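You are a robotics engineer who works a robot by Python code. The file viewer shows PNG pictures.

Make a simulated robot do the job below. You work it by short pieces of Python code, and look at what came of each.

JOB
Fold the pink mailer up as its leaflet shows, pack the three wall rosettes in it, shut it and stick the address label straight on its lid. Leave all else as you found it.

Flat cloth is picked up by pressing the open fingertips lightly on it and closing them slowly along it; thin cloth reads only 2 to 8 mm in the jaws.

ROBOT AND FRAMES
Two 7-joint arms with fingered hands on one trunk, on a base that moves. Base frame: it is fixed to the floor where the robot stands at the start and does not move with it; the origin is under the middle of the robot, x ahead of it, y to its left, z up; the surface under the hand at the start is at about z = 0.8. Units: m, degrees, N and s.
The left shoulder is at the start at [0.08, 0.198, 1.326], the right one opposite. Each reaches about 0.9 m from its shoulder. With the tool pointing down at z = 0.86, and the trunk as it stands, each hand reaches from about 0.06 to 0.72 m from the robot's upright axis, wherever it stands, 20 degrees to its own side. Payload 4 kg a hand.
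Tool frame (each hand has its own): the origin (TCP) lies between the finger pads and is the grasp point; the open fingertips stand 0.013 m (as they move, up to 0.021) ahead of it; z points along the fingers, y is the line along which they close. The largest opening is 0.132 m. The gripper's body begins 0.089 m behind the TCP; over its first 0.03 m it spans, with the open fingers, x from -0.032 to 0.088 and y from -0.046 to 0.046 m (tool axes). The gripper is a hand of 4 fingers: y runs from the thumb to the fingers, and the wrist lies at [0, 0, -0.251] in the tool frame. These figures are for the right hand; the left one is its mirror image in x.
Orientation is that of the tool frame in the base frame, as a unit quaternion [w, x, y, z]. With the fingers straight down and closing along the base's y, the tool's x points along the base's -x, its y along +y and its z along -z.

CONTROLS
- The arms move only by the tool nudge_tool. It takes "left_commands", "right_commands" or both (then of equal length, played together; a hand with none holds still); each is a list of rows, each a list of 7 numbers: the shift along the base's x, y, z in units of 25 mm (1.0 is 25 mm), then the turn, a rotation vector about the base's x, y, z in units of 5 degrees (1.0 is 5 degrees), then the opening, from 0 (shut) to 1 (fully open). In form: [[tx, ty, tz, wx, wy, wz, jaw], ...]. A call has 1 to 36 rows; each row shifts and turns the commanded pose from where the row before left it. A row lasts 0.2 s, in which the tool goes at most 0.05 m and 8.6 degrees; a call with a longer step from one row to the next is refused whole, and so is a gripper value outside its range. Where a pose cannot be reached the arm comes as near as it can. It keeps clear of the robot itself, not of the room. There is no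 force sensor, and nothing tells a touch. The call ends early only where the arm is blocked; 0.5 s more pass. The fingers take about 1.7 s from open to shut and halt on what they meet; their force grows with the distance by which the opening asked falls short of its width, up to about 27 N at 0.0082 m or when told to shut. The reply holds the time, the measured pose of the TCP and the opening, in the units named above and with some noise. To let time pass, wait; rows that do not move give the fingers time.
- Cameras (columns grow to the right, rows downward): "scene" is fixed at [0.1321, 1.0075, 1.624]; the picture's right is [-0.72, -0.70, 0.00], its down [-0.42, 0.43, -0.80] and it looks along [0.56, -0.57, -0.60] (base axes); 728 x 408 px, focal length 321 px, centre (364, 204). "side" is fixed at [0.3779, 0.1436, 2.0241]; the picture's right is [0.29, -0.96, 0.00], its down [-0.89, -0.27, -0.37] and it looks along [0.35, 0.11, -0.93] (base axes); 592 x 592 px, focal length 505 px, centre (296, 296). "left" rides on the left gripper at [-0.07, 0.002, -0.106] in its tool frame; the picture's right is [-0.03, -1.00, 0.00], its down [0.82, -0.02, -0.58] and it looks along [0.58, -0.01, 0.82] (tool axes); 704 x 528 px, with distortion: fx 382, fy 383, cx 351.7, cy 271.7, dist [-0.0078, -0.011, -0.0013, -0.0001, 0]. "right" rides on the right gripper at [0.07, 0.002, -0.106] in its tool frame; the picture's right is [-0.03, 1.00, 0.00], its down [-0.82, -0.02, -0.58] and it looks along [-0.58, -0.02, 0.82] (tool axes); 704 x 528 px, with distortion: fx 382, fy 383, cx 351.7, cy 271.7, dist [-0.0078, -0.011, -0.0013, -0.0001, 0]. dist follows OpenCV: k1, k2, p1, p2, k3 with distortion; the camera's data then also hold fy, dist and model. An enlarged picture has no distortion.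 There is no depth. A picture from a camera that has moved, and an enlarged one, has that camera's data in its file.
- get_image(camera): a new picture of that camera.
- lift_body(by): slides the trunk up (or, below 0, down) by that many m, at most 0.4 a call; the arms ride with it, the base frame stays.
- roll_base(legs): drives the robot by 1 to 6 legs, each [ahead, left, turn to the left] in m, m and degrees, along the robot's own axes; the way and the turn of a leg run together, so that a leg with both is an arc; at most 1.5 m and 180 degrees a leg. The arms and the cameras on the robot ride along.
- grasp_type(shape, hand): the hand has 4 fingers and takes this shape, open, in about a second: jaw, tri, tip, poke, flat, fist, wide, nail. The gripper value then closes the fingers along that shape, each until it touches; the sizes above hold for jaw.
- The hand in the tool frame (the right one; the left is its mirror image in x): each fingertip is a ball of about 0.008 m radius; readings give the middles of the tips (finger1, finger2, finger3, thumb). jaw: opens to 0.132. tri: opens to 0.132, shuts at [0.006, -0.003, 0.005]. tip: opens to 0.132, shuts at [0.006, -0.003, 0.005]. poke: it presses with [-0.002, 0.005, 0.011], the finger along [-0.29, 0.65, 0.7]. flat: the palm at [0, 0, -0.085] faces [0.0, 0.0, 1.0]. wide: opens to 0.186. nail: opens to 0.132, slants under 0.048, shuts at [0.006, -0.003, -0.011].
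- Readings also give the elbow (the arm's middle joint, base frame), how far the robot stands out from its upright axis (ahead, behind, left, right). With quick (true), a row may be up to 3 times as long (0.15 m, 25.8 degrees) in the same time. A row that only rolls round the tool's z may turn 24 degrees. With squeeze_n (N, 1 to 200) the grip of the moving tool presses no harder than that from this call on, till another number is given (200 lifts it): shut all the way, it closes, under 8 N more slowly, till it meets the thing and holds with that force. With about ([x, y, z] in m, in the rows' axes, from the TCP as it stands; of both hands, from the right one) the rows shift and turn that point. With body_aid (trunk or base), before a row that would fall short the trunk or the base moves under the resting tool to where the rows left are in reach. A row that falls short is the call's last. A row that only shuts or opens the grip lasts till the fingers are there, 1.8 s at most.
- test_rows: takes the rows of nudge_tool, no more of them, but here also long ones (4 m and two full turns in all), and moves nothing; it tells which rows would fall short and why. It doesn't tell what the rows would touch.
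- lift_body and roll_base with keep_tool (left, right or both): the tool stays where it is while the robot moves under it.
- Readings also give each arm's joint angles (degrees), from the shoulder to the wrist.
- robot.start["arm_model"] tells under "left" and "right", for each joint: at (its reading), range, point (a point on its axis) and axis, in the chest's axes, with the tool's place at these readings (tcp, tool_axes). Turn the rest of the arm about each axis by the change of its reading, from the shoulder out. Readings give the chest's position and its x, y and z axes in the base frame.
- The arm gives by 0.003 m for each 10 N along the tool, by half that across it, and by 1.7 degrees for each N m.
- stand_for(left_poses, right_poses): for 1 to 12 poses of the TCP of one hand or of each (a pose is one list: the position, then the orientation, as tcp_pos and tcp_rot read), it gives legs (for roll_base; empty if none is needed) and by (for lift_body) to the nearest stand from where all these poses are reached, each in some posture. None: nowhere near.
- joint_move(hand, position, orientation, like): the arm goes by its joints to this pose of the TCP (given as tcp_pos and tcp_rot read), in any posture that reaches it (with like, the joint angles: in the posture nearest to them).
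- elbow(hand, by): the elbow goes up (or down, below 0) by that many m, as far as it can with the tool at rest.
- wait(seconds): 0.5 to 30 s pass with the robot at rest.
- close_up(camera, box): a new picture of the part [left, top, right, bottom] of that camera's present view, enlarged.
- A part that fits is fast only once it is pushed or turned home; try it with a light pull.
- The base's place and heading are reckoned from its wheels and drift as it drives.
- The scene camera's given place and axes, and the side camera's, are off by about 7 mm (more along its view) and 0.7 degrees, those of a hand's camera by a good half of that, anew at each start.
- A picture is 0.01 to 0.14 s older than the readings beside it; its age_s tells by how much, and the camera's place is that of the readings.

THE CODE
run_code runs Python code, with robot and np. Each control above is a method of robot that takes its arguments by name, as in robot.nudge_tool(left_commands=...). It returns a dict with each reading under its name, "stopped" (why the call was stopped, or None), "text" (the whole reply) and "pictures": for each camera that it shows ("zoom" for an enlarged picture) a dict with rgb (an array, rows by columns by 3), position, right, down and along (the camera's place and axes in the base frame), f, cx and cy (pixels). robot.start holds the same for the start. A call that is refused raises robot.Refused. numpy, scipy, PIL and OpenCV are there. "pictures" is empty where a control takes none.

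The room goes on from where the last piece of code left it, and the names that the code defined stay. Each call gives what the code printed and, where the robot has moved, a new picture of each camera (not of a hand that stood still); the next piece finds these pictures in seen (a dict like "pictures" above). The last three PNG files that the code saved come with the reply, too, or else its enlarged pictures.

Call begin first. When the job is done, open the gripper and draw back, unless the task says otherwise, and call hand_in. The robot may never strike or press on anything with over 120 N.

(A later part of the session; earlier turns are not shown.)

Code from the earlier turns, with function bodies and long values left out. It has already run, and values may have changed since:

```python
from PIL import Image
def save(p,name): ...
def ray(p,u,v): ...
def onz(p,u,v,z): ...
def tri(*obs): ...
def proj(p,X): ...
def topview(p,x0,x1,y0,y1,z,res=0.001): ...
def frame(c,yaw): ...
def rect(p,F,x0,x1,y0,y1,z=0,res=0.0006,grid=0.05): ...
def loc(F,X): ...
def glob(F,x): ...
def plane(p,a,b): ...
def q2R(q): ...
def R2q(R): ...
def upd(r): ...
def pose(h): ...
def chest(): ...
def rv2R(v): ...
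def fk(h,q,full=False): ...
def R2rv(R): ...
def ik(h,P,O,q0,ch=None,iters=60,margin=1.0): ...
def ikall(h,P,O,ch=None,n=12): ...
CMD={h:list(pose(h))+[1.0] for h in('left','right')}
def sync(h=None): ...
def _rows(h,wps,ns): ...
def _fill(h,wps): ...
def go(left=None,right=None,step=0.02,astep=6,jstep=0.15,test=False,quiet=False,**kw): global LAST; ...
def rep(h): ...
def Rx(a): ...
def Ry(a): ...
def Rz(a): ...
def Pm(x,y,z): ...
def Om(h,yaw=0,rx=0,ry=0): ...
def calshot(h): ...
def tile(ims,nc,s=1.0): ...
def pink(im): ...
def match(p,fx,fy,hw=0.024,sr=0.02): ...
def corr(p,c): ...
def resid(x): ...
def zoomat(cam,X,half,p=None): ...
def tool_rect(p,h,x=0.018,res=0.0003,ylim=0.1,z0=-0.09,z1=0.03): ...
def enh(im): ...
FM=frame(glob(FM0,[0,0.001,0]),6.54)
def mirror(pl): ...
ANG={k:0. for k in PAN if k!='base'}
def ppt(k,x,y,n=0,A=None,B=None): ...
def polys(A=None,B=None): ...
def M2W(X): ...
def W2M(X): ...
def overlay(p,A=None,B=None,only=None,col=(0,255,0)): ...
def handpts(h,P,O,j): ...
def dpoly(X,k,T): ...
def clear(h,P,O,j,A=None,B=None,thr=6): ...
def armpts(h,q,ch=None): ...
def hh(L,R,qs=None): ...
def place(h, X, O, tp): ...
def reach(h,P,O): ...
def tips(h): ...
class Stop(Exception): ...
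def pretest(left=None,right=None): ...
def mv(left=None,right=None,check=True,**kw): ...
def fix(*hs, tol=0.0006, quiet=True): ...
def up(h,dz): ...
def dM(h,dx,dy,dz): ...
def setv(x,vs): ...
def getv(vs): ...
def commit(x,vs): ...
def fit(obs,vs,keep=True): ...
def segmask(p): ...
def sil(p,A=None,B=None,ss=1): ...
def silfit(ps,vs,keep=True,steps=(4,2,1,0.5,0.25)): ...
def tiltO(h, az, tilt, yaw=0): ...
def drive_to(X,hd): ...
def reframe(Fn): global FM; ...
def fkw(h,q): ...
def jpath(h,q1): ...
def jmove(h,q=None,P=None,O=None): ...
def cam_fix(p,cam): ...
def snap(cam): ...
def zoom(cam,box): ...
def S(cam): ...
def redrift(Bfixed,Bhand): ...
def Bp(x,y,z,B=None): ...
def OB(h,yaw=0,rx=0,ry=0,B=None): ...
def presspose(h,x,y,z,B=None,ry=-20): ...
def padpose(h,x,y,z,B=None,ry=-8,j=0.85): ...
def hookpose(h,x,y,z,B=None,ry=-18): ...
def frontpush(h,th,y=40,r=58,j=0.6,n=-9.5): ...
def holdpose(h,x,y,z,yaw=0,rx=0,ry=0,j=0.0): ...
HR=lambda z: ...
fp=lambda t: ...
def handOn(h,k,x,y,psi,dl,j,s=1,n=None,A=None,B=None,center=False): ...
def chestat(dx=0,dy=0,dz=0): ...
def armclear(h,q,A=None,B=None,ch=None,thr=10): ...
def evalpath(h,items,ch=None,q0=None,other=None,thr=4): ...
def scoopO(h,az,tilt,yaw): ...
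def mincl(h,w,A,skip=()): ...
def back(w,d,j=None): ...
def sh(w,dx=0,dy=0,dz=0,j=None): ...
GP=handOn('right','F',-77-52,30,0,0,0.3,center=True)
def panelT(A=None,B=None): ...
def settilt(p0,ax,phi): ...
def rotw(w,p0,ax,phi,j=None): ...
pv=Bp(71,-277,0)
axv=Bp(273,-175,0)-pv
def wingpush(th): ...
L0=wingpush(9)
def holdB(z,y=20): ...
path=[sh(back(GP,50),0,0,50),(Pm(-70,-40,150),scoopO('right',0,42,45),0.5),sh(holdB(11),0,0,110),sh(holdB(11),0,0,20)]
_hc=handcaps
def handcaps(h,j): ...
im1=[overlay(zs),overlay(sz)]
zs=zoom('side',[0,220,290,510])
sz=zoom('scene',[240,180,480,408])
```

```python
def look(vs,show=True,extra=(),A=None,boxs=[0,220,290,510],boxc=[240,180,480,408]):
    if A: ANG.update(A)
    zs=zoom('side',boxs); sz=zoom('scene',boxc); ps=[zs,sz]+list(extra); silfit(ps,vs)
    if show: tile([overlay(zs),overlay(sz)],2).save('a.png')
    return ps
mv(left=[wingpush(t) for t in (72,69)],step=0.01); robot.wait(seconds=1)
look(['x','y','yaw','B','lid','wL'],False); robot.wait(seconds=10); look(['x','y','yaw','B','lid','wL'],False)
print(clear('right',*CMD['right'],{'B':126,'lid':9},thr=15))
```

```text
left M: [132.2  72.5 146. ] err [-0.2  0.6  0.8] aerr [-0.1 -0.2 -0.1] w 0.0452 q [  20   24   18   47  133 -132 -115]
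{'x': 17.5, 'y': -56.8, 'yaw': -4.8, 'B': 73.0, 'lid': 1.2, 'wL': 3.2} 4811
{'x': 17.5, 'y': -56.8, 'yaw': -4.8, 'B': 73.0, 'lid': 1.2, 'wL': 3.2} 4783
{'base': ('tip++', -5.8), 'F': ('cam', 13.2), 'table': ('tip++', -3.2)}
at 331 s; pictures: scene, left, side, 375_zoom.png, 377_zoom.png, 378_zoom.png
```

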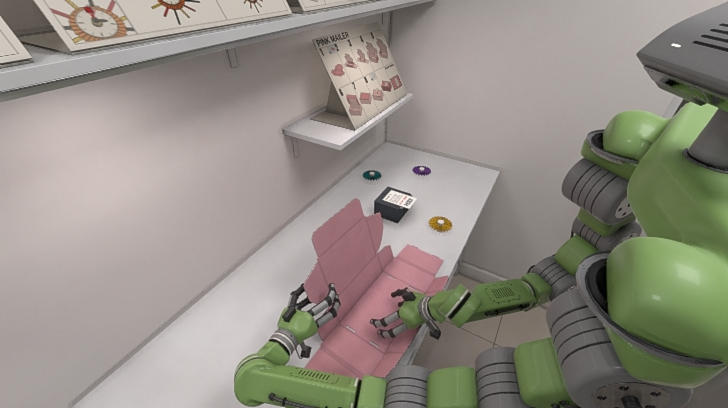

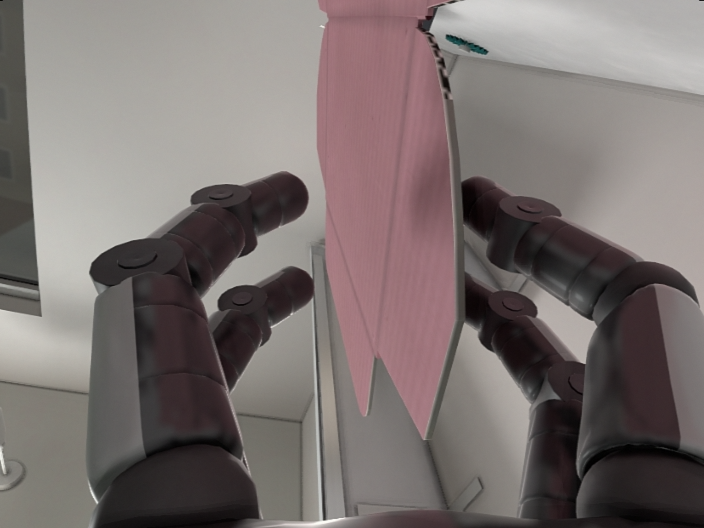

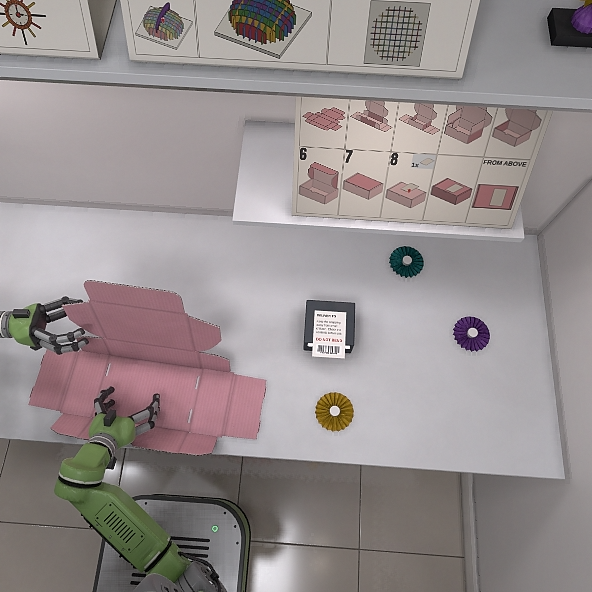

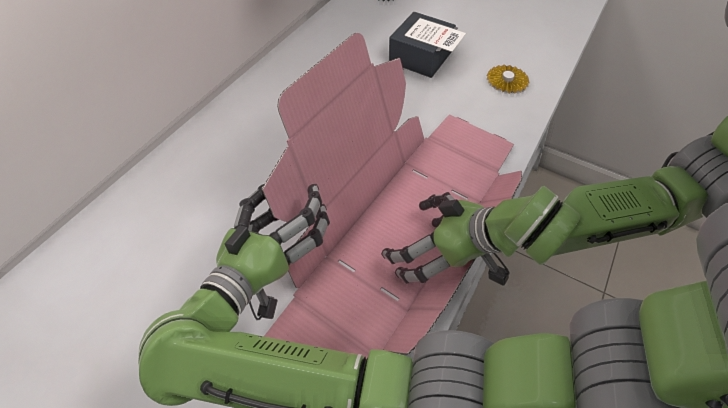

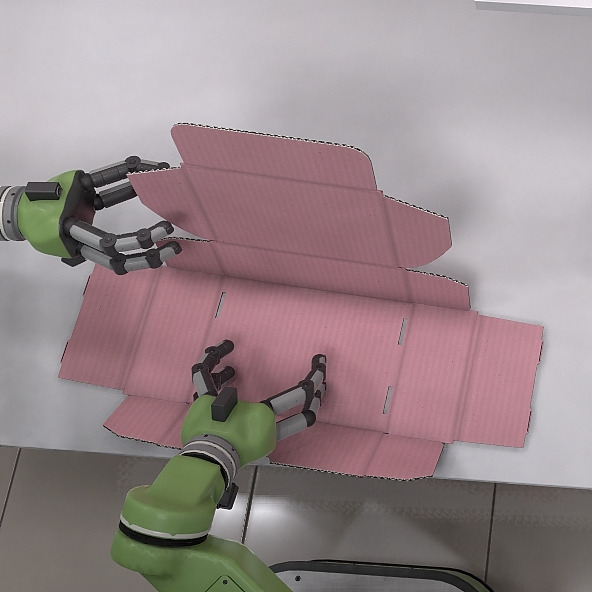

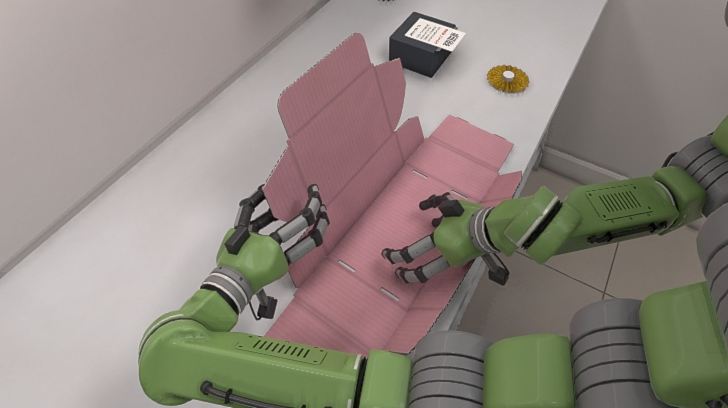

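```python
mv(left=[wingpush(t) for t in (65,61)],step=0.01); robot.wait(seconds=1)
look(['B','lid','wL'],False)
mv(left=[wingpush(t) for t in (58,)],step=0.01); robot.wait(seconds=1)
look(['B','lid','wL'],True)
```

```text
left M: [153.1  69.8 141.2] err [-0.4  1.1  1.3] aerr [-0.1 -0.1  0.3] w 0.0452 q [  19   27   16   43  131 -125 -113]
{'B': 73.0, 'lid': 1.2, 'wL': 3.0} 4929
left M: [159.8  67.8 137.7] err [-1.   0.   0.5] aerr [-0.  -0.   0.3] w 0.0452 q [  19   27   16   42  130 -122 -112]
{'B': 73.0, 'lid': 1.2, 'wL': 1.5} 5101
at 335 s; pictures: scene, left, side, a.png
```

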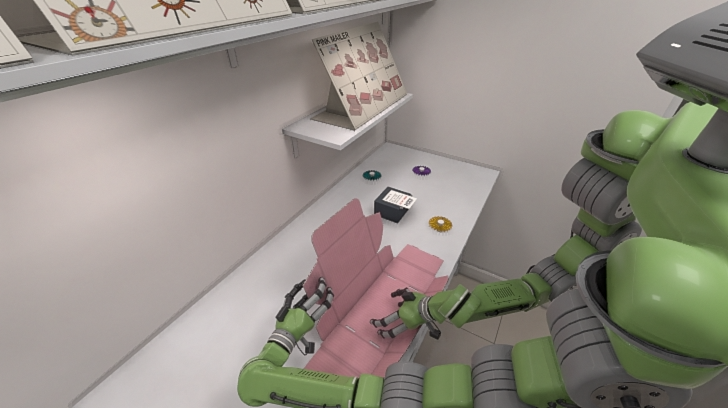

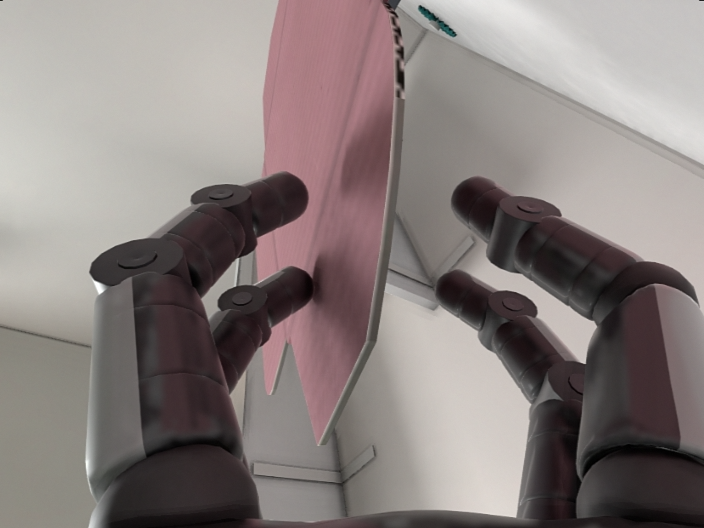

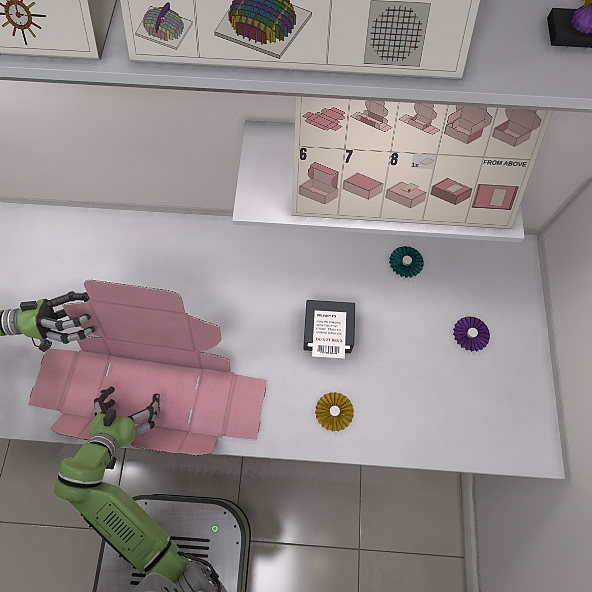

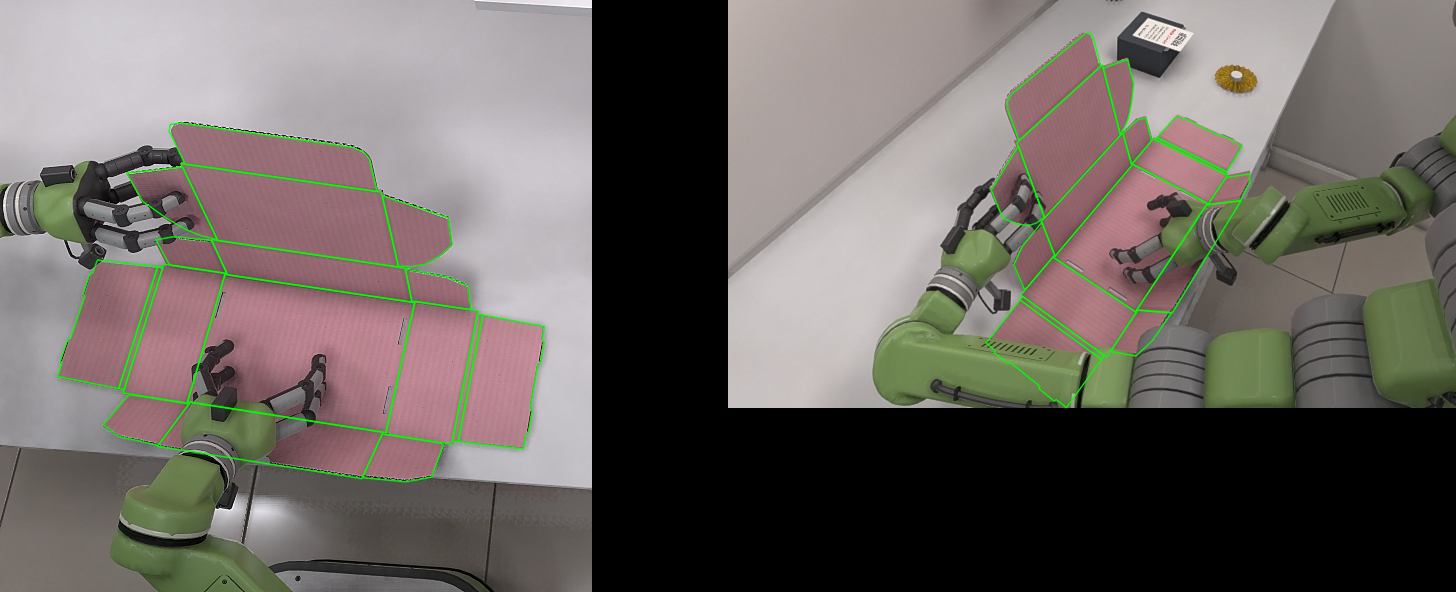

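```python
cur=(*pose('right'),0.7)
for b in(125,130,135,140): print(b,clear('right',*cur,{'B':b,'lid':8},thr=15))
def wingpush(th):
    psi=np.interp(th,[10,40,80,125,145],[-65,-70,-100,-120,-118]); dl=np.interp(th,[10,40,80,145],[32,15,5,12])
    y=np.interp(th,[10,40],[152,138]); x=np.interp(th,[10,40],[235,222])
    return handOn('left','wL',x,y,psi,dl,0.35,s=-1,A={'B':th,'lid':0,'wL':0})
evalpath('left',[(t,wingpush(t),{'B':t-4,'lid':8,'wL':8}) for t in(80,100,116,130,136,142)],other=cur,thr=10)
```

```text
125 {'base': ('tip+-', 1.3), 'F': ('cam', 10.2), 'table': ('tip+-', 3.9)}
130 {'base': ('tip+-', 1.3), 'F': ('cam', 10.2), 'lid': ('blk', 0.9), 'tuck': ('blk', 0.1), 'table': ('tip+-', 3.9)}
135 {'base': ('tip+-', 1.3), 'F': ('cam', 10.2), 'lid': ('blk', -10.0), 'tuck': ('wrist', -12.1), 'table': ('tip+-', 3.9)}
140 {'base': ('tip+-', 1.3), 'F': ('cam', 10.2), 'lid': ('palm', -15.3), 'tuck': ('wrist', -37.1), 'table': ('tip+-', 3.9)}
80 [19, 26, 20, 47, 138, -146, -113] ok {'wL': ('tip--', 2.8)}  (105.8, 'tip-+', 'mid-+')
100 [22, 6, 28, 71, 133, -142, -127] ok {'wL': ('tip--', 3.2)}  (69.5, 'tip-+', 'prox-+')
116 [26, -7, 27, 87, 124, -134, -148] ok {'wL': ('tip--', 3.6)}  (42.5, 'tip++', 'prox-+')
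130 [30, -11, 15, 99, 121, -125, -171] ok {'wL': ('tip+-', 3.5)}  (23.5, 'tip++', 'prox-+')
136 [32, 2, -12, 114, 127, -130, -171] E23 {'wL': ('tip+-', 3.5)}  (24.8, 'tip++', 'prox-+')
142 [36, -4, -1, 107, 134, -136, -171] E49 {'eFL': ('prox++', -3.0), 'wL': ('tip+-', 3.5)}  (20.0, 'tip++', 'prox++')
at 335 s; pictures: none, as the robot has not moved
```

```python
def wp2(th,psi,dl,j=0.2,x=222,y=138): return handOn('left','wL',x,y,psi,dl,j,s=-1,A={'B':th,'lid':0,'wL':0})
for psi in(-70,-85,-100):
  for dl in(10,25):
    print(psi,dl)
    evalpath('left',[(t,wp2(t,psi,dl),{'B':t-4,'lid':8,'wL':8}) for t in(116,132,145)],q0=[22, 6, 28, 71, 133, -142, -127],thr=3)
HF=lambda z:holdpose('right',0,-238,z,90,j=0.75)
evalpath('right',[(b,HF(11),{'B':b,'lid':8}) for b in(73,110,140)],q0=[0,0,50,50,50,-130,-120],thr=25)
```

```text
-70 10
116 [21, 12, 45, 3, 163, -156, -161] E41 {'iL': ('cam', 1.0), 'wL': ('tip--', 1.6), 'table': ('wrist', -8.7)} {'table': 7} 
132 [21, 9, 47, 3, 163, -163, -171] E64 {'sL': ('cam', -1.5), 'iL': ('cam', -12.1), 'wL': ('tip--', 1.6), 'table': ('wrist', -30.9)} {'table': 0} 
145 [21, 0, 60, 3, 163, -163, -171] E109 {'oL': ('prox-+', -0.6), 'sL': ('cam', -2.1), 'iL': ('wrist', -16.7), 'wL': ('tip--', 1.6), 'table': ('wrist', -49.3)} {'table': 22} 
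-70 25
116 [22, 18, -12, 69, 163, -133, -157] E9 {'oL': ('cam', -3.6), 'sL': ('cam', -6.4), 'iL': ('cam', -6.7), 'wL': ('tip--', 1.6), 'table': ('wrist', -28.5)} {'table': -24} 
132 [21, 15, -12, 70, 163, -137, -171] E53 {'oL': ('cam', -6.6), 'sL': ('cam', -9.9), 'iL': ('wrist', -25.4), 'wL': ('tip--', 1.6), 'table': ('wrist', -66.6)} {'table': -37} 
145 [22, 9, -3, 71, 163, -144, -171] E95 {'eFL': ('prox++', -1.4), 'oL': ('prox-+', -12.3), 'sL': ('prox-+', -8.0), 'iL': ('wrist', -27.2), 'wL': ('tip--', 1.6), 'table': ('wrist', -96.0)} {'table': -18} 
-85 10
116 [24, 11, 16, 57, 158, -150, -147] ok {'wL': ('tip--', 2.1)}  
132 [26, 1, 50, 16, 163, -163, -168] E4 {'wL': ('tip--', 2.1)} {'table': 14} 
145 [26, 4, 25, 48, 163, -163, -171] E32 {'iL': ('cam', -9.1), 'wL': ('tip--', 2.1), 'table': ('wrist', -12.5)} {'table': 5} 
-85 25
116 [25, 0, 15, 68, 148, -126, -162] ok {'wL': ('tip--', 2.1)} {'table': 20} 
132 [27, 14, -12, 74, 161, -141, -171] E5 {'iL': ('cam', -11.5), 'wL': ('tip--', 2.1), 'table': ('wrist', -23.7)} {'table': -24} 
145 [29, 8, -5, 76, 163, -148, -171] E54 {'eFL': ('prox++', -3.3), 'oL': ('prox-+', -4.4), 'sL': ('prox-+', -5.4), 'iL': ('wrist', -26.9), 'wL': ('tip--', 2.1), 'table': ('wrist', -62.8)} {'table': -10} 
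-100 10
116 [26, 2, 22, 72, 140, -138, -149] ok {'wL': ('tip--', 2.8)}  
132 [29, -1, 18, 74, 145, -142, -167] ok {'wL': ('tip--', 2.8)}  
145 [32, 12, -12, 87, 156, -154, -171] E20 {'wL': ('tip--', 2.8)}  
-100 25
116 [27, -7, 19, 82, 132, -117, -164] ok {'wL': ('tip--', 2.8)}  
132 [32, 6, -12, 95, 145, -131, -171] E28 {'wL': ('tip--', 2.8)}  
145 [36, 3, -1, 81, 163, -151, -171] E57 {'eFL': ('prox++', -5.9), 'iL': ('cam', -16.0), 'wL': ('tip--', 2.8), 'table': ('wrist', -28.9)} {'table': 1} 
73 [7, -22, 64, 68, 55, -142, -127] ok {'oR': ('tip-+', 16.9), 'sR': ('tip-+', 10.9), 'iR': ('tip++', 0.2), 'table': ('tip++', 2.8)}  
110 [7, -22, 64, 68, 55, -142, -127] ok {'eBR': ('prox--', 22.0), 'oR': ('tip-+', 16.9), 'sR': ('tip-+', 10.9), 'iR': ('tip++', 0.2), 'wR': ('blk', 9.0), 'table': ('tip++', 2.8)}  
140 [7, -22, 64, 68, 55, -142, -127] ok {'eBR': ('tip--', 23.5), 'oR': ('tip-+', 16.9), 'sR': ('tip-+', 10.9), 'iR': ('tip++', 0.2), 'table': ('tip++', 2.8)}
at 335 s; pictures: none, as the robot has not moved
```

```python
def wingpush(th):
    psi=np.interp(th,[10,40,80,125,145],[-65,-70,-100,-105,-100]); dl=np.interp(th,[10,40,80,110,145],[32,15,5,-10,-25])
    y=np.interp(th,[10,40],[152,138]); x=np.interp(th,[10,40],[235,222])
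    return handOn('left','wL',x,y,psi,dl,0.35,s=-1,A={'B':th,'lid':0,'wL':0})
HF=lambda z:holdpose('right',0,-246,z,90,j=0.75)
evalpath('left',[(t,wingpush(t),{'B':t-4,'lid':8,'wL':8}) for t in(80,100,116,130,138,145)],other=HF(11),thr=8)
mv(left=[wingpush(66)],step=0.01)
path=[sh(holdB(11),0,0,30),sh(holdB(11),-30,0,110),(Pm(-40,-220,140),OB('right',45,0,-25),0.75),HF(90),HF(25)]
print([clear('right',*w,thr=12) for w in path])
mv(right=path,step=0.03); fix('right')
mv(right=[HF(5)],step=0.005); print(tips('right'))
look(['x','y','yaw','B','F'])
```

```text
80 [19, 26, 20, 47, 138, -146, -113] ok {'wL': ('tip--', 2.8)}  (318.7, 'tip++', 'blk')
100 [21, 13, 48, 28, 148, -163, -124] ok {'wL': ('tip--', 2.9)}  (323.9, 'tip+-', 'blk')
116 [22, 4, 71, 7, 138, -163, -150] ok {'wL': ('tip--', 3.0)}  (318.7, 'tip+-', 'blk')
130 [23, -4, 78, 8, 132, -162, -166] ok {'wL': ('tip--', 3.0)}  (319.3, 'tip+-', 'blk')
138 [23, -9, 75, 18, 132, -163, -171] E10 {'wL': ('tip--', 2.9)}  (322.2, 'tip+-', 'blk')
145 [22, -12, 64, 39, 133, -163, -171] E28 {'wL': ('tip--', 2.8)}  (325.9, 'tip+-', 'blk')
left M: [143.3  73.3 143.7] err [-1.3  1.9  1. ] aerr [ 0.1 -0.1  0.1] w 0.0452 q [  19   31   14   39  135 -134 -113]
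[{}, {}, {}, {}, {}]
right M: [  -0.1 -299.8   28.6] err [ 3.   2.1 -1.4] aerr [ 0.   0.  -0.1] w 0.0982 q [   8  -25   70   64   54 -140 -129]
right M: [  -4.4 -302.5   16.5] err [-1.3 -0.6  6.5] aerr [ 0.   0.  -0.1] w 0.0969 q [   9  -25   68   65   52 -138 -131]
[[ -63.4321 -315.2599   11.8   ]
 [ -59.453  -279.3685   11.8   ]
 [  54.4524 -290.0332   12.    ]
 [  51.2874 -325.7935   11.8   ]]
{'x': 17.5, 'y': -57.2, 'yaw': -4.6, 'B': 73.0, 'F': 46.0} 3923
at 343 s; pictures: scene, right, left, side, a.png
```

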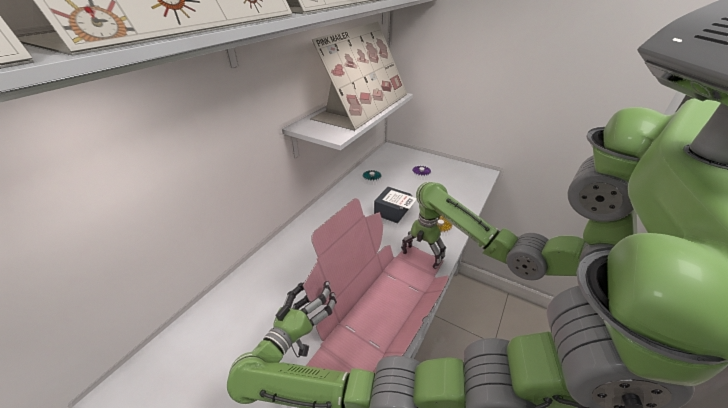

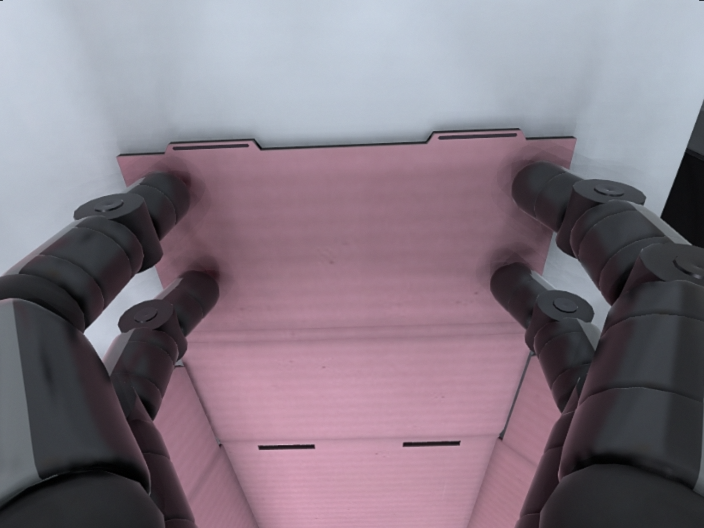

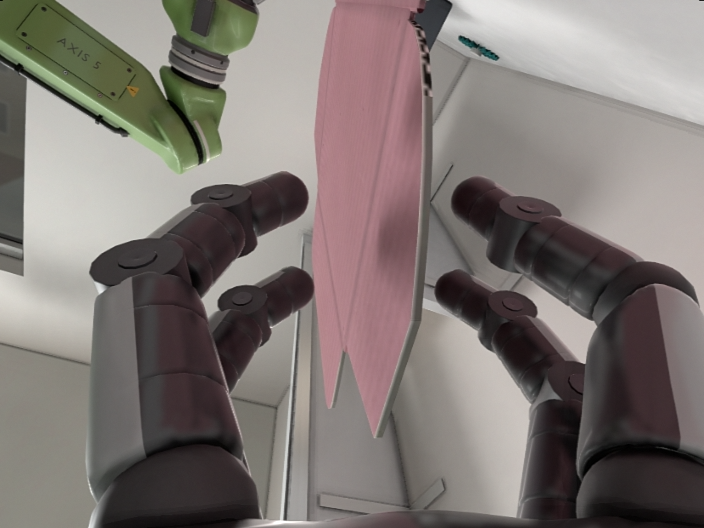

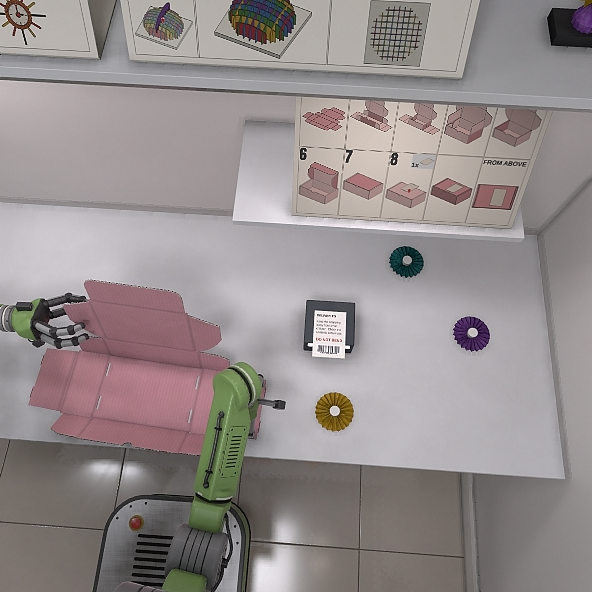

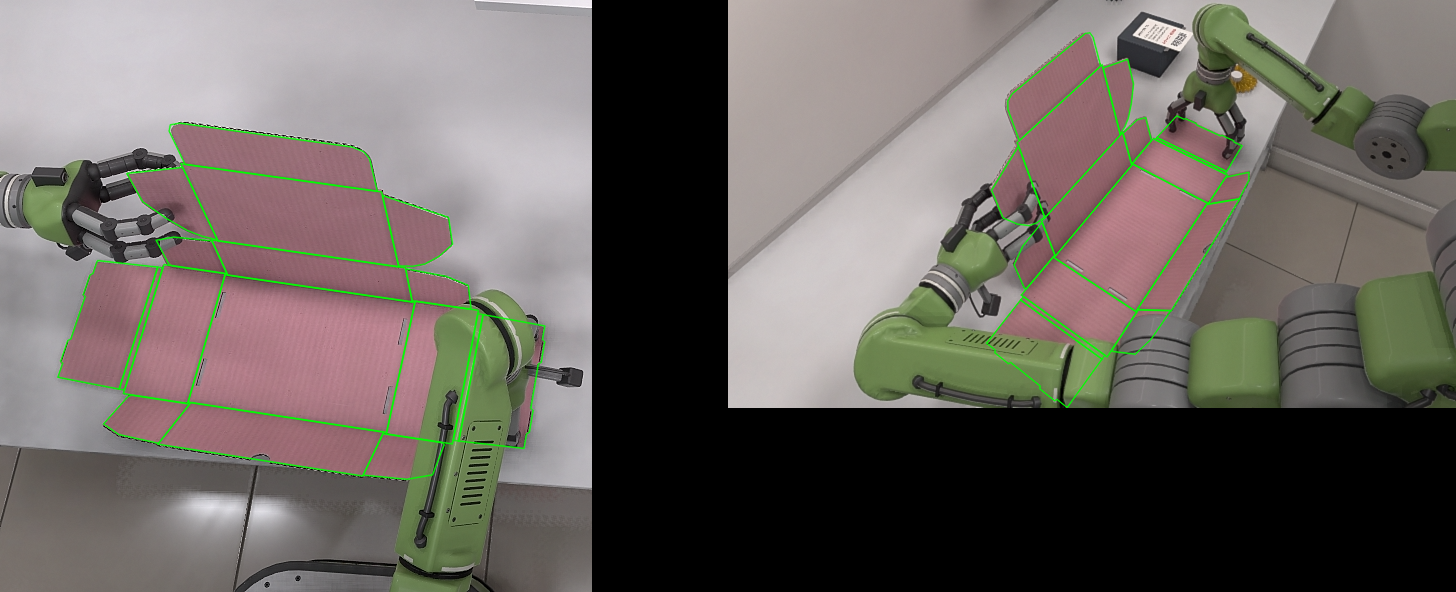

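```python
def wingpush(th):
    t2=min(th,122)
    psi=np.interp(t2,[10,40,80,125],[-65,-70,-100,-105]); dl=np.interp(t2,[10,40,80,122],[32,15,5,-6])
    w=handOn('left','wL',222,138,psi,dl,0.35,s=-1,A={'B':t2,'lid':0,'wL':0})
    X=ppt('wL',222,138,-9.5-18*np.sin(np.radians(th-t2)),{'B':th,'lid':0,'wL':0})
    return (place('left',X,w[1],(0,-(8+66*0.35),5)),w[1],0.35)
evalpath('left',[(t,wingpush(t),{'B':t-4,'lid':8,'wL':8}) for t in(100,122,130,138,145)],thr=8)
mv(left=[wingpush(t) for t in range(72,137,4)]+[wingpush(137)],step=0.01)
look(['x','y','yaw','B','lid','wL'],True,A=dict(B=133,lid=8,wL=8)); import shutil; shutil.copy('a.png','b.png')
mv(left=[wingpush(t) for t in range(132,75,-4)],step=0.012); robot.wait(seconds=1)
look(['x','y','yaw','B','lid','wL'],True,A=dict(B=88,lid=1,wL=2))
```

```text
100 [22, 15, 23, 59, 147, -156, -121] ok {'wL': ('tip--', 2.9)}  
122 [25, -1, 39, 58, 149, -163, -139] ok {'wL': ('tip--', 3.0)}  
130 [26, -7, 50, 50, 147, -163, -144] ok {'wL': ('tip--', 3.1)}  
138 [27, -12, 56, 45, 145, -163, -147] ok {'wL': ('tip--', 3.2)}  
145 [28, -15, 59, 43, 144, -163, -150] ok {'wL': ('tip--', 3.4)}  
left M: [-17.7  93.   96.3] err [-1.   1.   0.1] aerr [-0.  -0.2  0.1] w 0.0473 q [  27   -7   40   58  148 -165 -144]
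{'x': 11.2, 'y': -55.5, 'yaw': -3.4, 'B': 125.5, 'lid': 9.0, 'wL': 8.0} 3873
left M: [109.2  80.3 149. ] err [-1.1  1.8  1.5] aerr [-0.1  0.2  0.1] w 0.0449 q [  20   20   30   35  134 -140 -120]
{'x': 11.2, 'y': -56.5, 'yaw': -3.5, 'B': 89.0, 'lid': 3.0, 'wL': 1.5} 3217
at 355 s; pictures: scene, left, side, b.png, a.png
```

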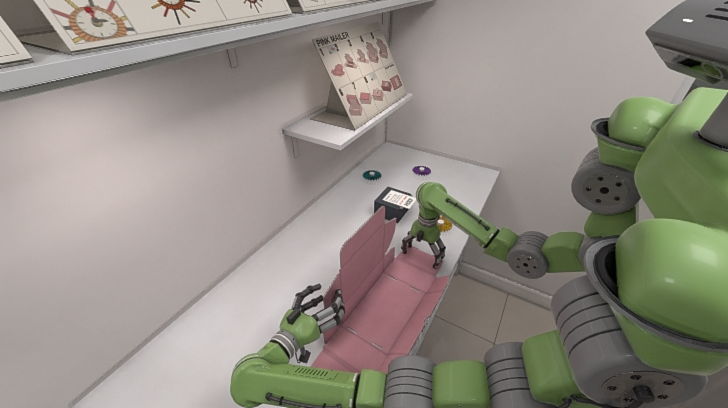

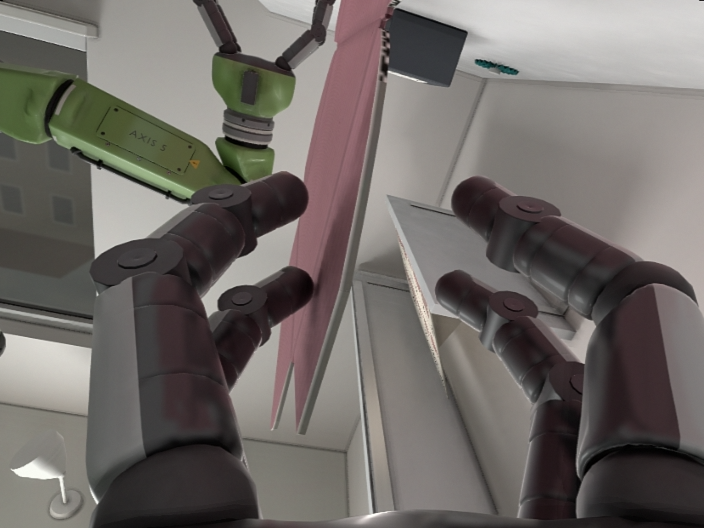

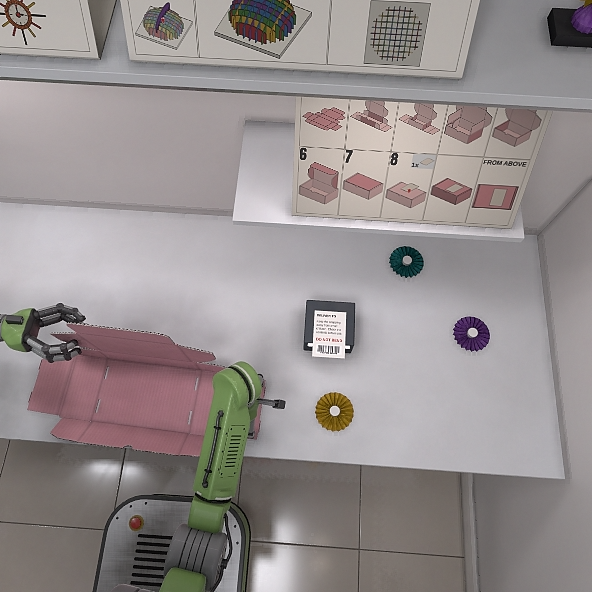

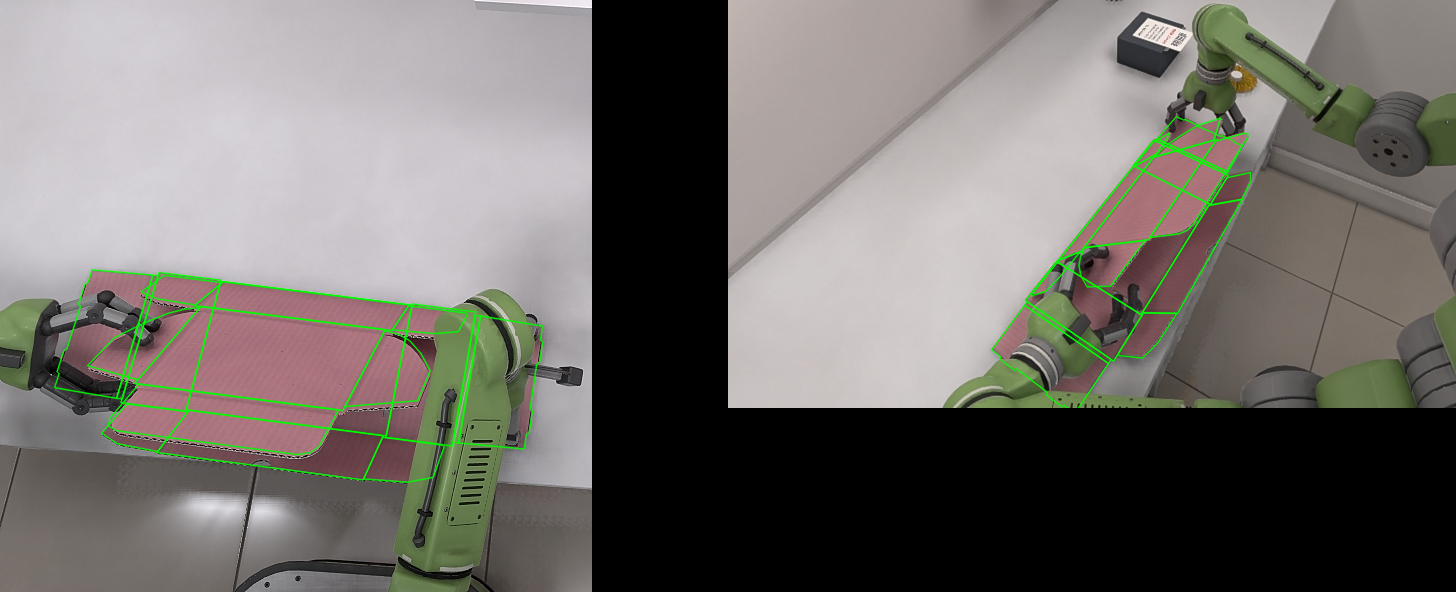

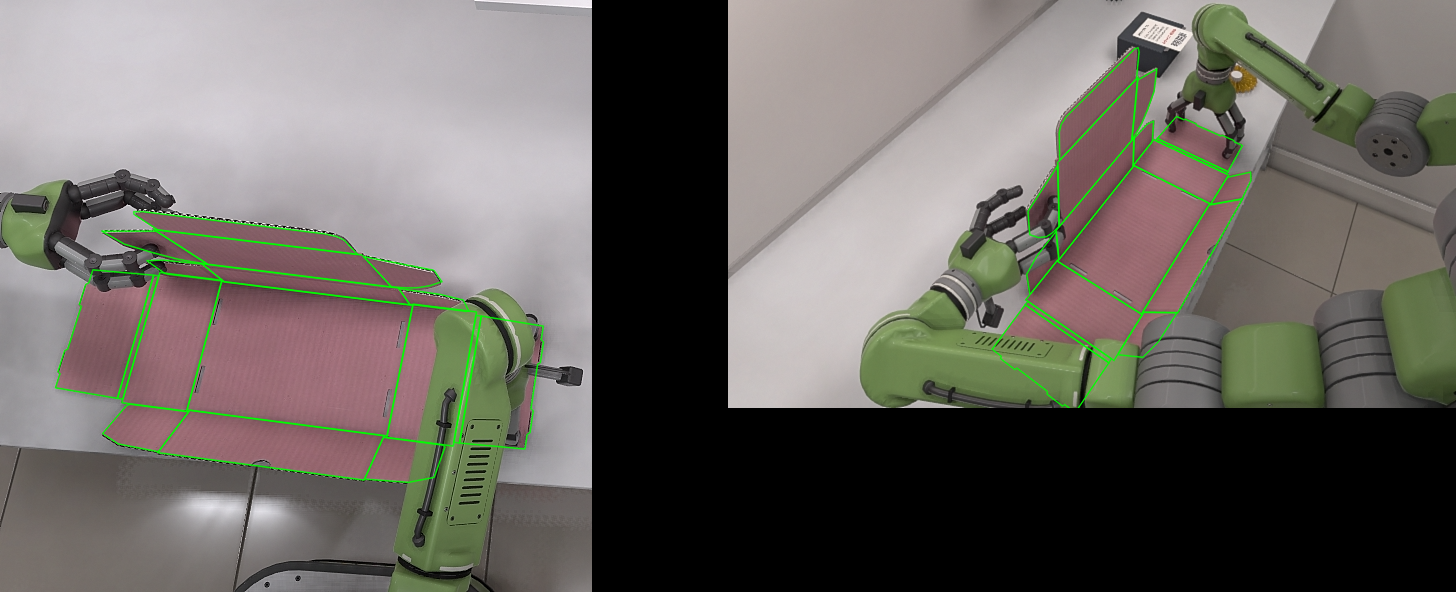

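```python
w=wingpush(83); mv(left=[w,back(w,70)],step=0.015); robot.wait(seconds=1)
look(['x','y','yaw','B','lid','wL','wR','F'],True)
# plan front wall overbend with left hand; right holds the floor
fp=lambda t,y=45:frontpush('left',t,y=y,r=60,j=0.0)
for t in(40,70,100,128): print(t,reach('left',*fp(t)[:2]),clear('left',*fp(t),{'F':t},thr=8))
```

```text
left M: [ 92.6 148.1 162.9] err [-0.5 -0.2  1.5] aerr [0.1 0.  0.4] w 0.0449 q [  28   24   34   28  146 -159 -114]
{'x': 11.2, 'y': -56.5, 'yaw': -3.5, 'B': 89.0, 'lid': 3.0, 'wL': 2.8, 'wR': 2.5, 'F': 46.2} 3445
40 (array([-60, -42,  19, 125, -12, -90, -96]), 0.0) {'F': ('tip+-', -3.0)}
70 (array([ -45,  -37,   28,  123,   11, -106, -110]), 0.0) {'F': ('tip--', -3.5)}
100 (array([ -33,  -26,   38,  109,   39, -132, -107]), 0.1) {'F': ('tip--', -5.1)}
128 (array([ -27,  -16,   43,   94,   53, -145, -101]), 0.0) {'F': ('tip+-', -9.4)}
at 358 s; pictures: scene, left, side, a.png
```

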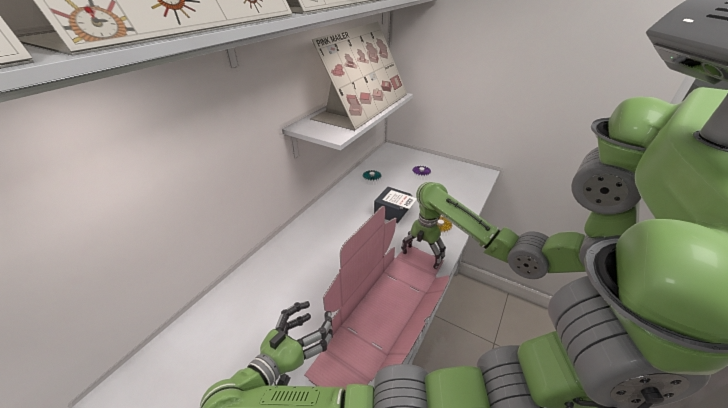

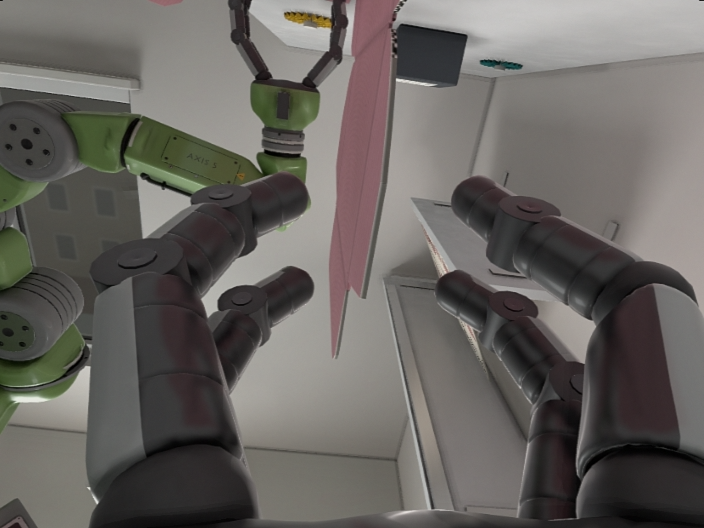

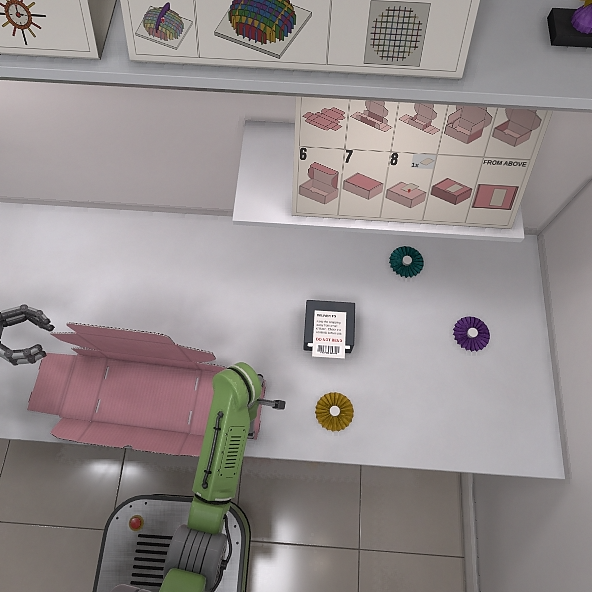

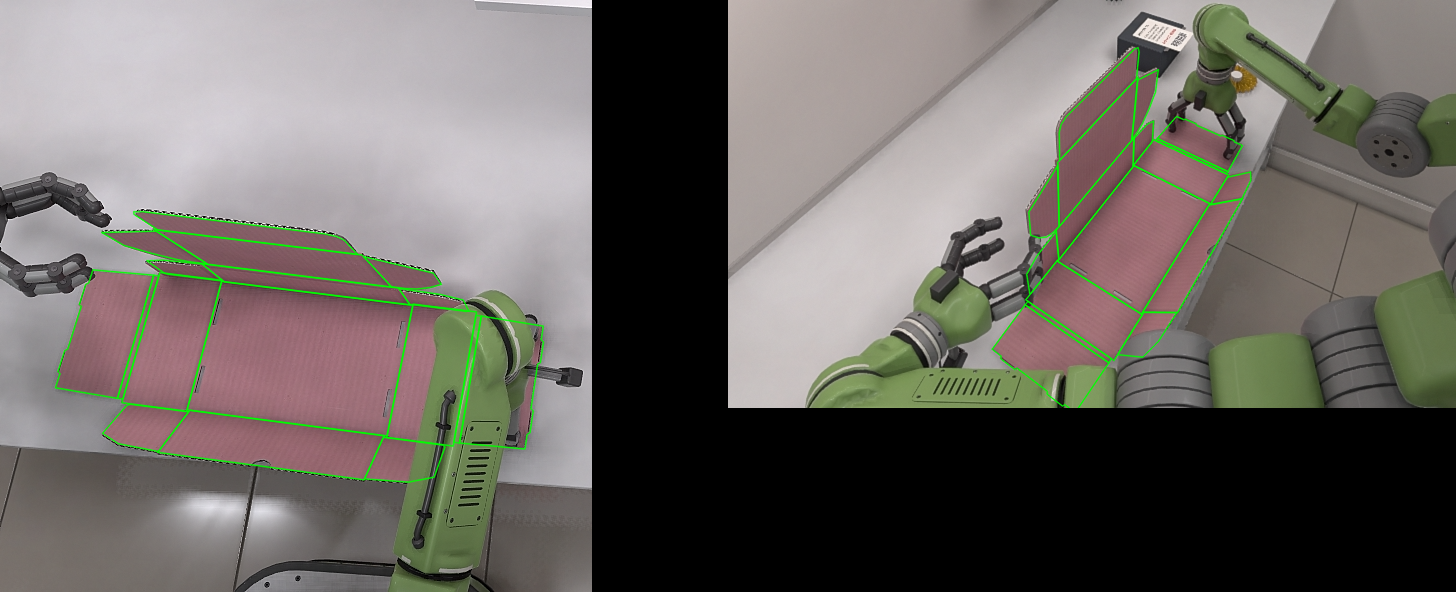

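```python
def dist(h,w,k,A=None):
    X,r,nm=handpts(h,*w); d=dpoly(X,k,panelT(A))-r; i=d.argmin(); return d[i],nm[i]
def touch(h,w,k,A,dirM,start=45,gap=0):
    d=FM[1]@np.array(dirM,float)/np.linalg.norm(dirM)/1000; s=-start
    for i in range(60):
        c=dist(h,(w[0]+d*s,w[1],w[2]),k,A)[0]-gap
        if c<0.05 or s>60: break
        s+=c
    return (w[0]+d*s,w[1],w[2])
def nrm(k,A=None): return panelT(A)[k][0][:,2]
def fp(t,y=48):
    O=OB('left',-90,0,np.interp(t,[40,125],[-55,-45])); A={'F':t}
    return touch('left',(place('left',ppt('F',-77-60,y,-9.5,A),O,(0,0,5)),O,0.0),'F',A,nrm('F',A))
HR=lambda z:holdpose('right',14,-42,z,0,-12,0,j=0.7)
HR=lambda z:holdpose('right',12,-45,z,0,0,0,j=0.7)
evalpath('left',[(t,fp(t),{'F':t}) for t in(38,50,70,90,110,128)],q0=[-50,-30,30,110,0,-90,-100],other=HR(11))
evalpath('right',[(t,HR(11),{'F':t}) for t in(46,128)],thr=15)
Lp=[back(tuple(CMD['left']),30),(Pm(0,230,170),Om('left',20,-30,-20),0.2),(Pm(-100,150,170),Om('left',-40,0,-35),0.0),sh(fp(36),0,0,70),fp(36)]
print([clear('left',*w,thr=10) for w in Lp]); print(pretest(left=Lp+[fp(t) for t in range(40,130,10)]))
```

```text
38 [-74, -46, 19, 118, -27, -88, -76] ok {'F': ('mid+-', 0.0), 'table': ('tip-+', 1.2)}  (107.4, 'prox+-', 'cam')
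50 [-69, -47, 21, 120, -25, -87, -83] ok {'F': ('mid--', 0.0)}  (93.8, 'prox+-', 'cam')
70 [-61, -46, 24, 122, -19, -85, -95] ok {'F': ('tip+-', 0.0)}  (73.2, 'prox+-', 'cam')
90 [-53, -44, 27, 122, -12, -85, -105] ok {'F': ('tip+-', 0.0)}  (58.4, 'prox+-', 'cam')
110 [-46, -40, 29, 119, -6, -86, -113] ok {'F': ('tip+-', -0.0)}  (41.1, 'tip+-', 'prox++')
128 [-41, -37, 29, 116, -2, -86, -118] ok {'F': ('tip--', 0.0)}  (22.7, 'tip+-', 'prox++')
46 [-20, -16, 72, 43, 43, -123, -24] ok {'base': ('tip++', 0.2), 'lid': ('blk', 9.1), 'oR': ('tip+-', 11.7), 'table': ('tip++', 2.8)}  
128 [-20, -16, 72, 43, 43, -123, -24] ok {'base': ('tip++', 0.2), 'F': ('prox++', 11.8), 'lid': ('blk', 9.1), 'oR': ('tip+-', 11.7), 'table': ('tip++', 2.8)}  
[{}, {}, {}, {}, {'table': ('tip-+', -1.8)}]
(True, 'every row is in reach\nleft fingertips at the last pose, as now bent (base frame): [[0.393, 0.594, 0.838], [0.399, 0.558, 0.838], [0.441, 0.565, 0.882], [0.436, 0.601, 0.882]]')
at 358 s; pictures: scene, side
```

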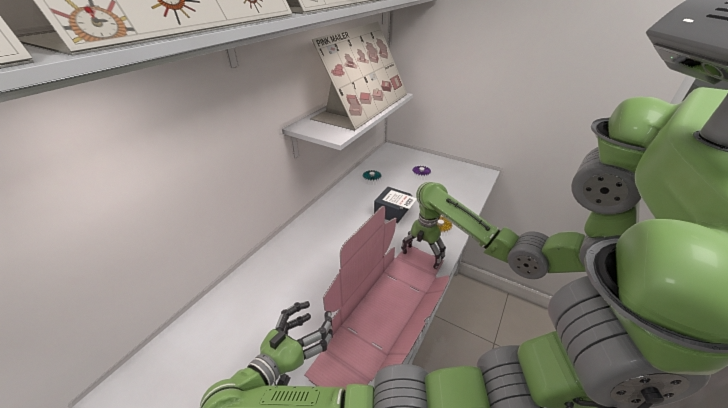

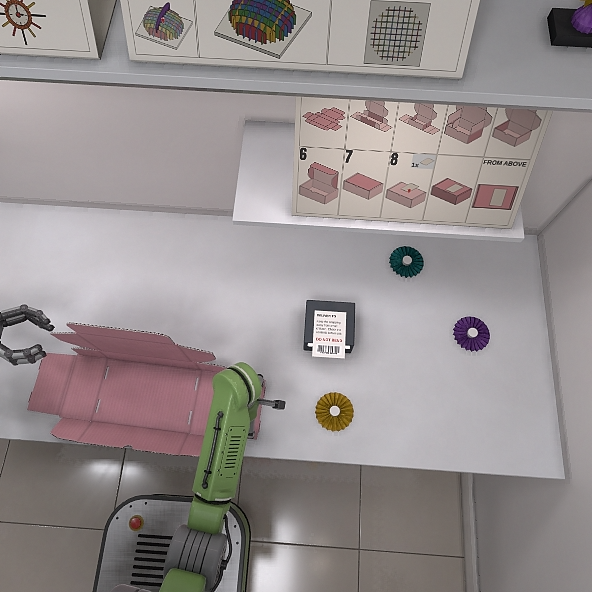

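```python
HR=lambda z:(place('right',Bp(-2,-45,z),OB('right',0,0,-6),(18,0,5)),OB('right',0,0,-6),0.7)
print(clear('right',*HR(11),{'F':128},thr=15),hh(fp(128),HR(11)))
f0=sh(fp(44),-12,0,3)
Lp=[back(tuple(CMD['left']),30),(Pm(0,230,170),Om('left',20,-30,-20),0.2),(Pm(-100,150,170),Om('left',-40,0,-35),0.0),sh(f0,-10,0,70),f0]
Rp=[HF(60),sh(HF(110),-30,0,0),sh(HR(110),-20,-100,0),sh(HR(110),-10,0,0),HR(25)]
print([clear('right',*w,thr=12) for w in Rp])
mv(left=Lp,right=Rp,step=0.03); fix('left','right')
mv(right=[HR(5)],step=0.005); print(tips('right'))
mv(left=[fp(t) for t in range(46,123,4)]+[fp(124)],step=0.006)
look(['x','y','yaw','F'],True,A=dict(F=122),extra=[snap('left')]); shutil.copy('a.png','b.png')
mv(left=[fp(t) for t in range(120,69,-10)],step=0.01); robot.wait(seconds=0.5)
look(['x','y','yaw','F'],True,A=dict(F=88),extra=[snap('left')])
```

```text
{'base': ('tip++', 0.2), 'F': ('prox+-', 10.2), 'oR': ('tip+-', 11.7), 'table': ('tip++', 2.8)} (21.2, 'tip+-', 'prox++')
[{}, {}, {}, {}, {}]
STOPPED stopped in row 25 (left hand): the arm was blocked (arm near the robot's body); the commanded pose is now the measured one
t: 363.7
left_tcp_pos: [0.3908, 0.7956, 0.9714]
left_tcp_rot: [0.178, 0.946, 0.194, 0.186]
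left_grip_width: 0.0139
left_shape: jaw
left_elbow: [0.0836, 0.6741, 1.0481]
right_tcp_pos: [0.4962, 0.3121, 0.9163]
right_tcp_rot: [0.011, -0.636, 0.772, 0.0]
right_grip_width: 0.098
right_shape: jaw
right_elbow: [0.1994, 0.275, 1.0697]
left joints allow a turn about the tool's z of: [150.0, 0.0]
right joints allow a turn about the tool's z of: [270.0, -80.0]
trunk travel left (down, up): [-0.681, 0.159]
robot x, y, heading: [0.0284, 0.4413, 12.9]
stands out: [0.505, 0.275, 0.414, 0.324]
stopped in row 25 (left hand): the arm was blocked (arm near the robot's body); the commanded pose is now the measured one
left M: [-23.1 212.9 171.4] err [0. 0. 0.] aerr [0. 0. 0.] w 0.0139 q [  30  -42   86   80   91 -147  -35]
right M: [ -24.3 -282.   116.3] err [0. 0. 0.] aerr [0. 0. 0.] w 0.098 q [   6  -40   94   61   64 -152  -99]
Traceback (most recent call last):
  File "code58", line 8, in <module>
    mv(left=Lp,right=Rp,step=0.03); fix('left','right')
    ~~^^^^^^^^^^^^^^^^^^^^^^^^^^^^
  File "code19", line 16, in mv
    if not _go(left,right,**kw): raise Stop('stopped')
                                 ^^^^^^^^^^^^^^^^^^^^^
Stop: stopped
at 364 s; pictures: scene, right, left, side
```

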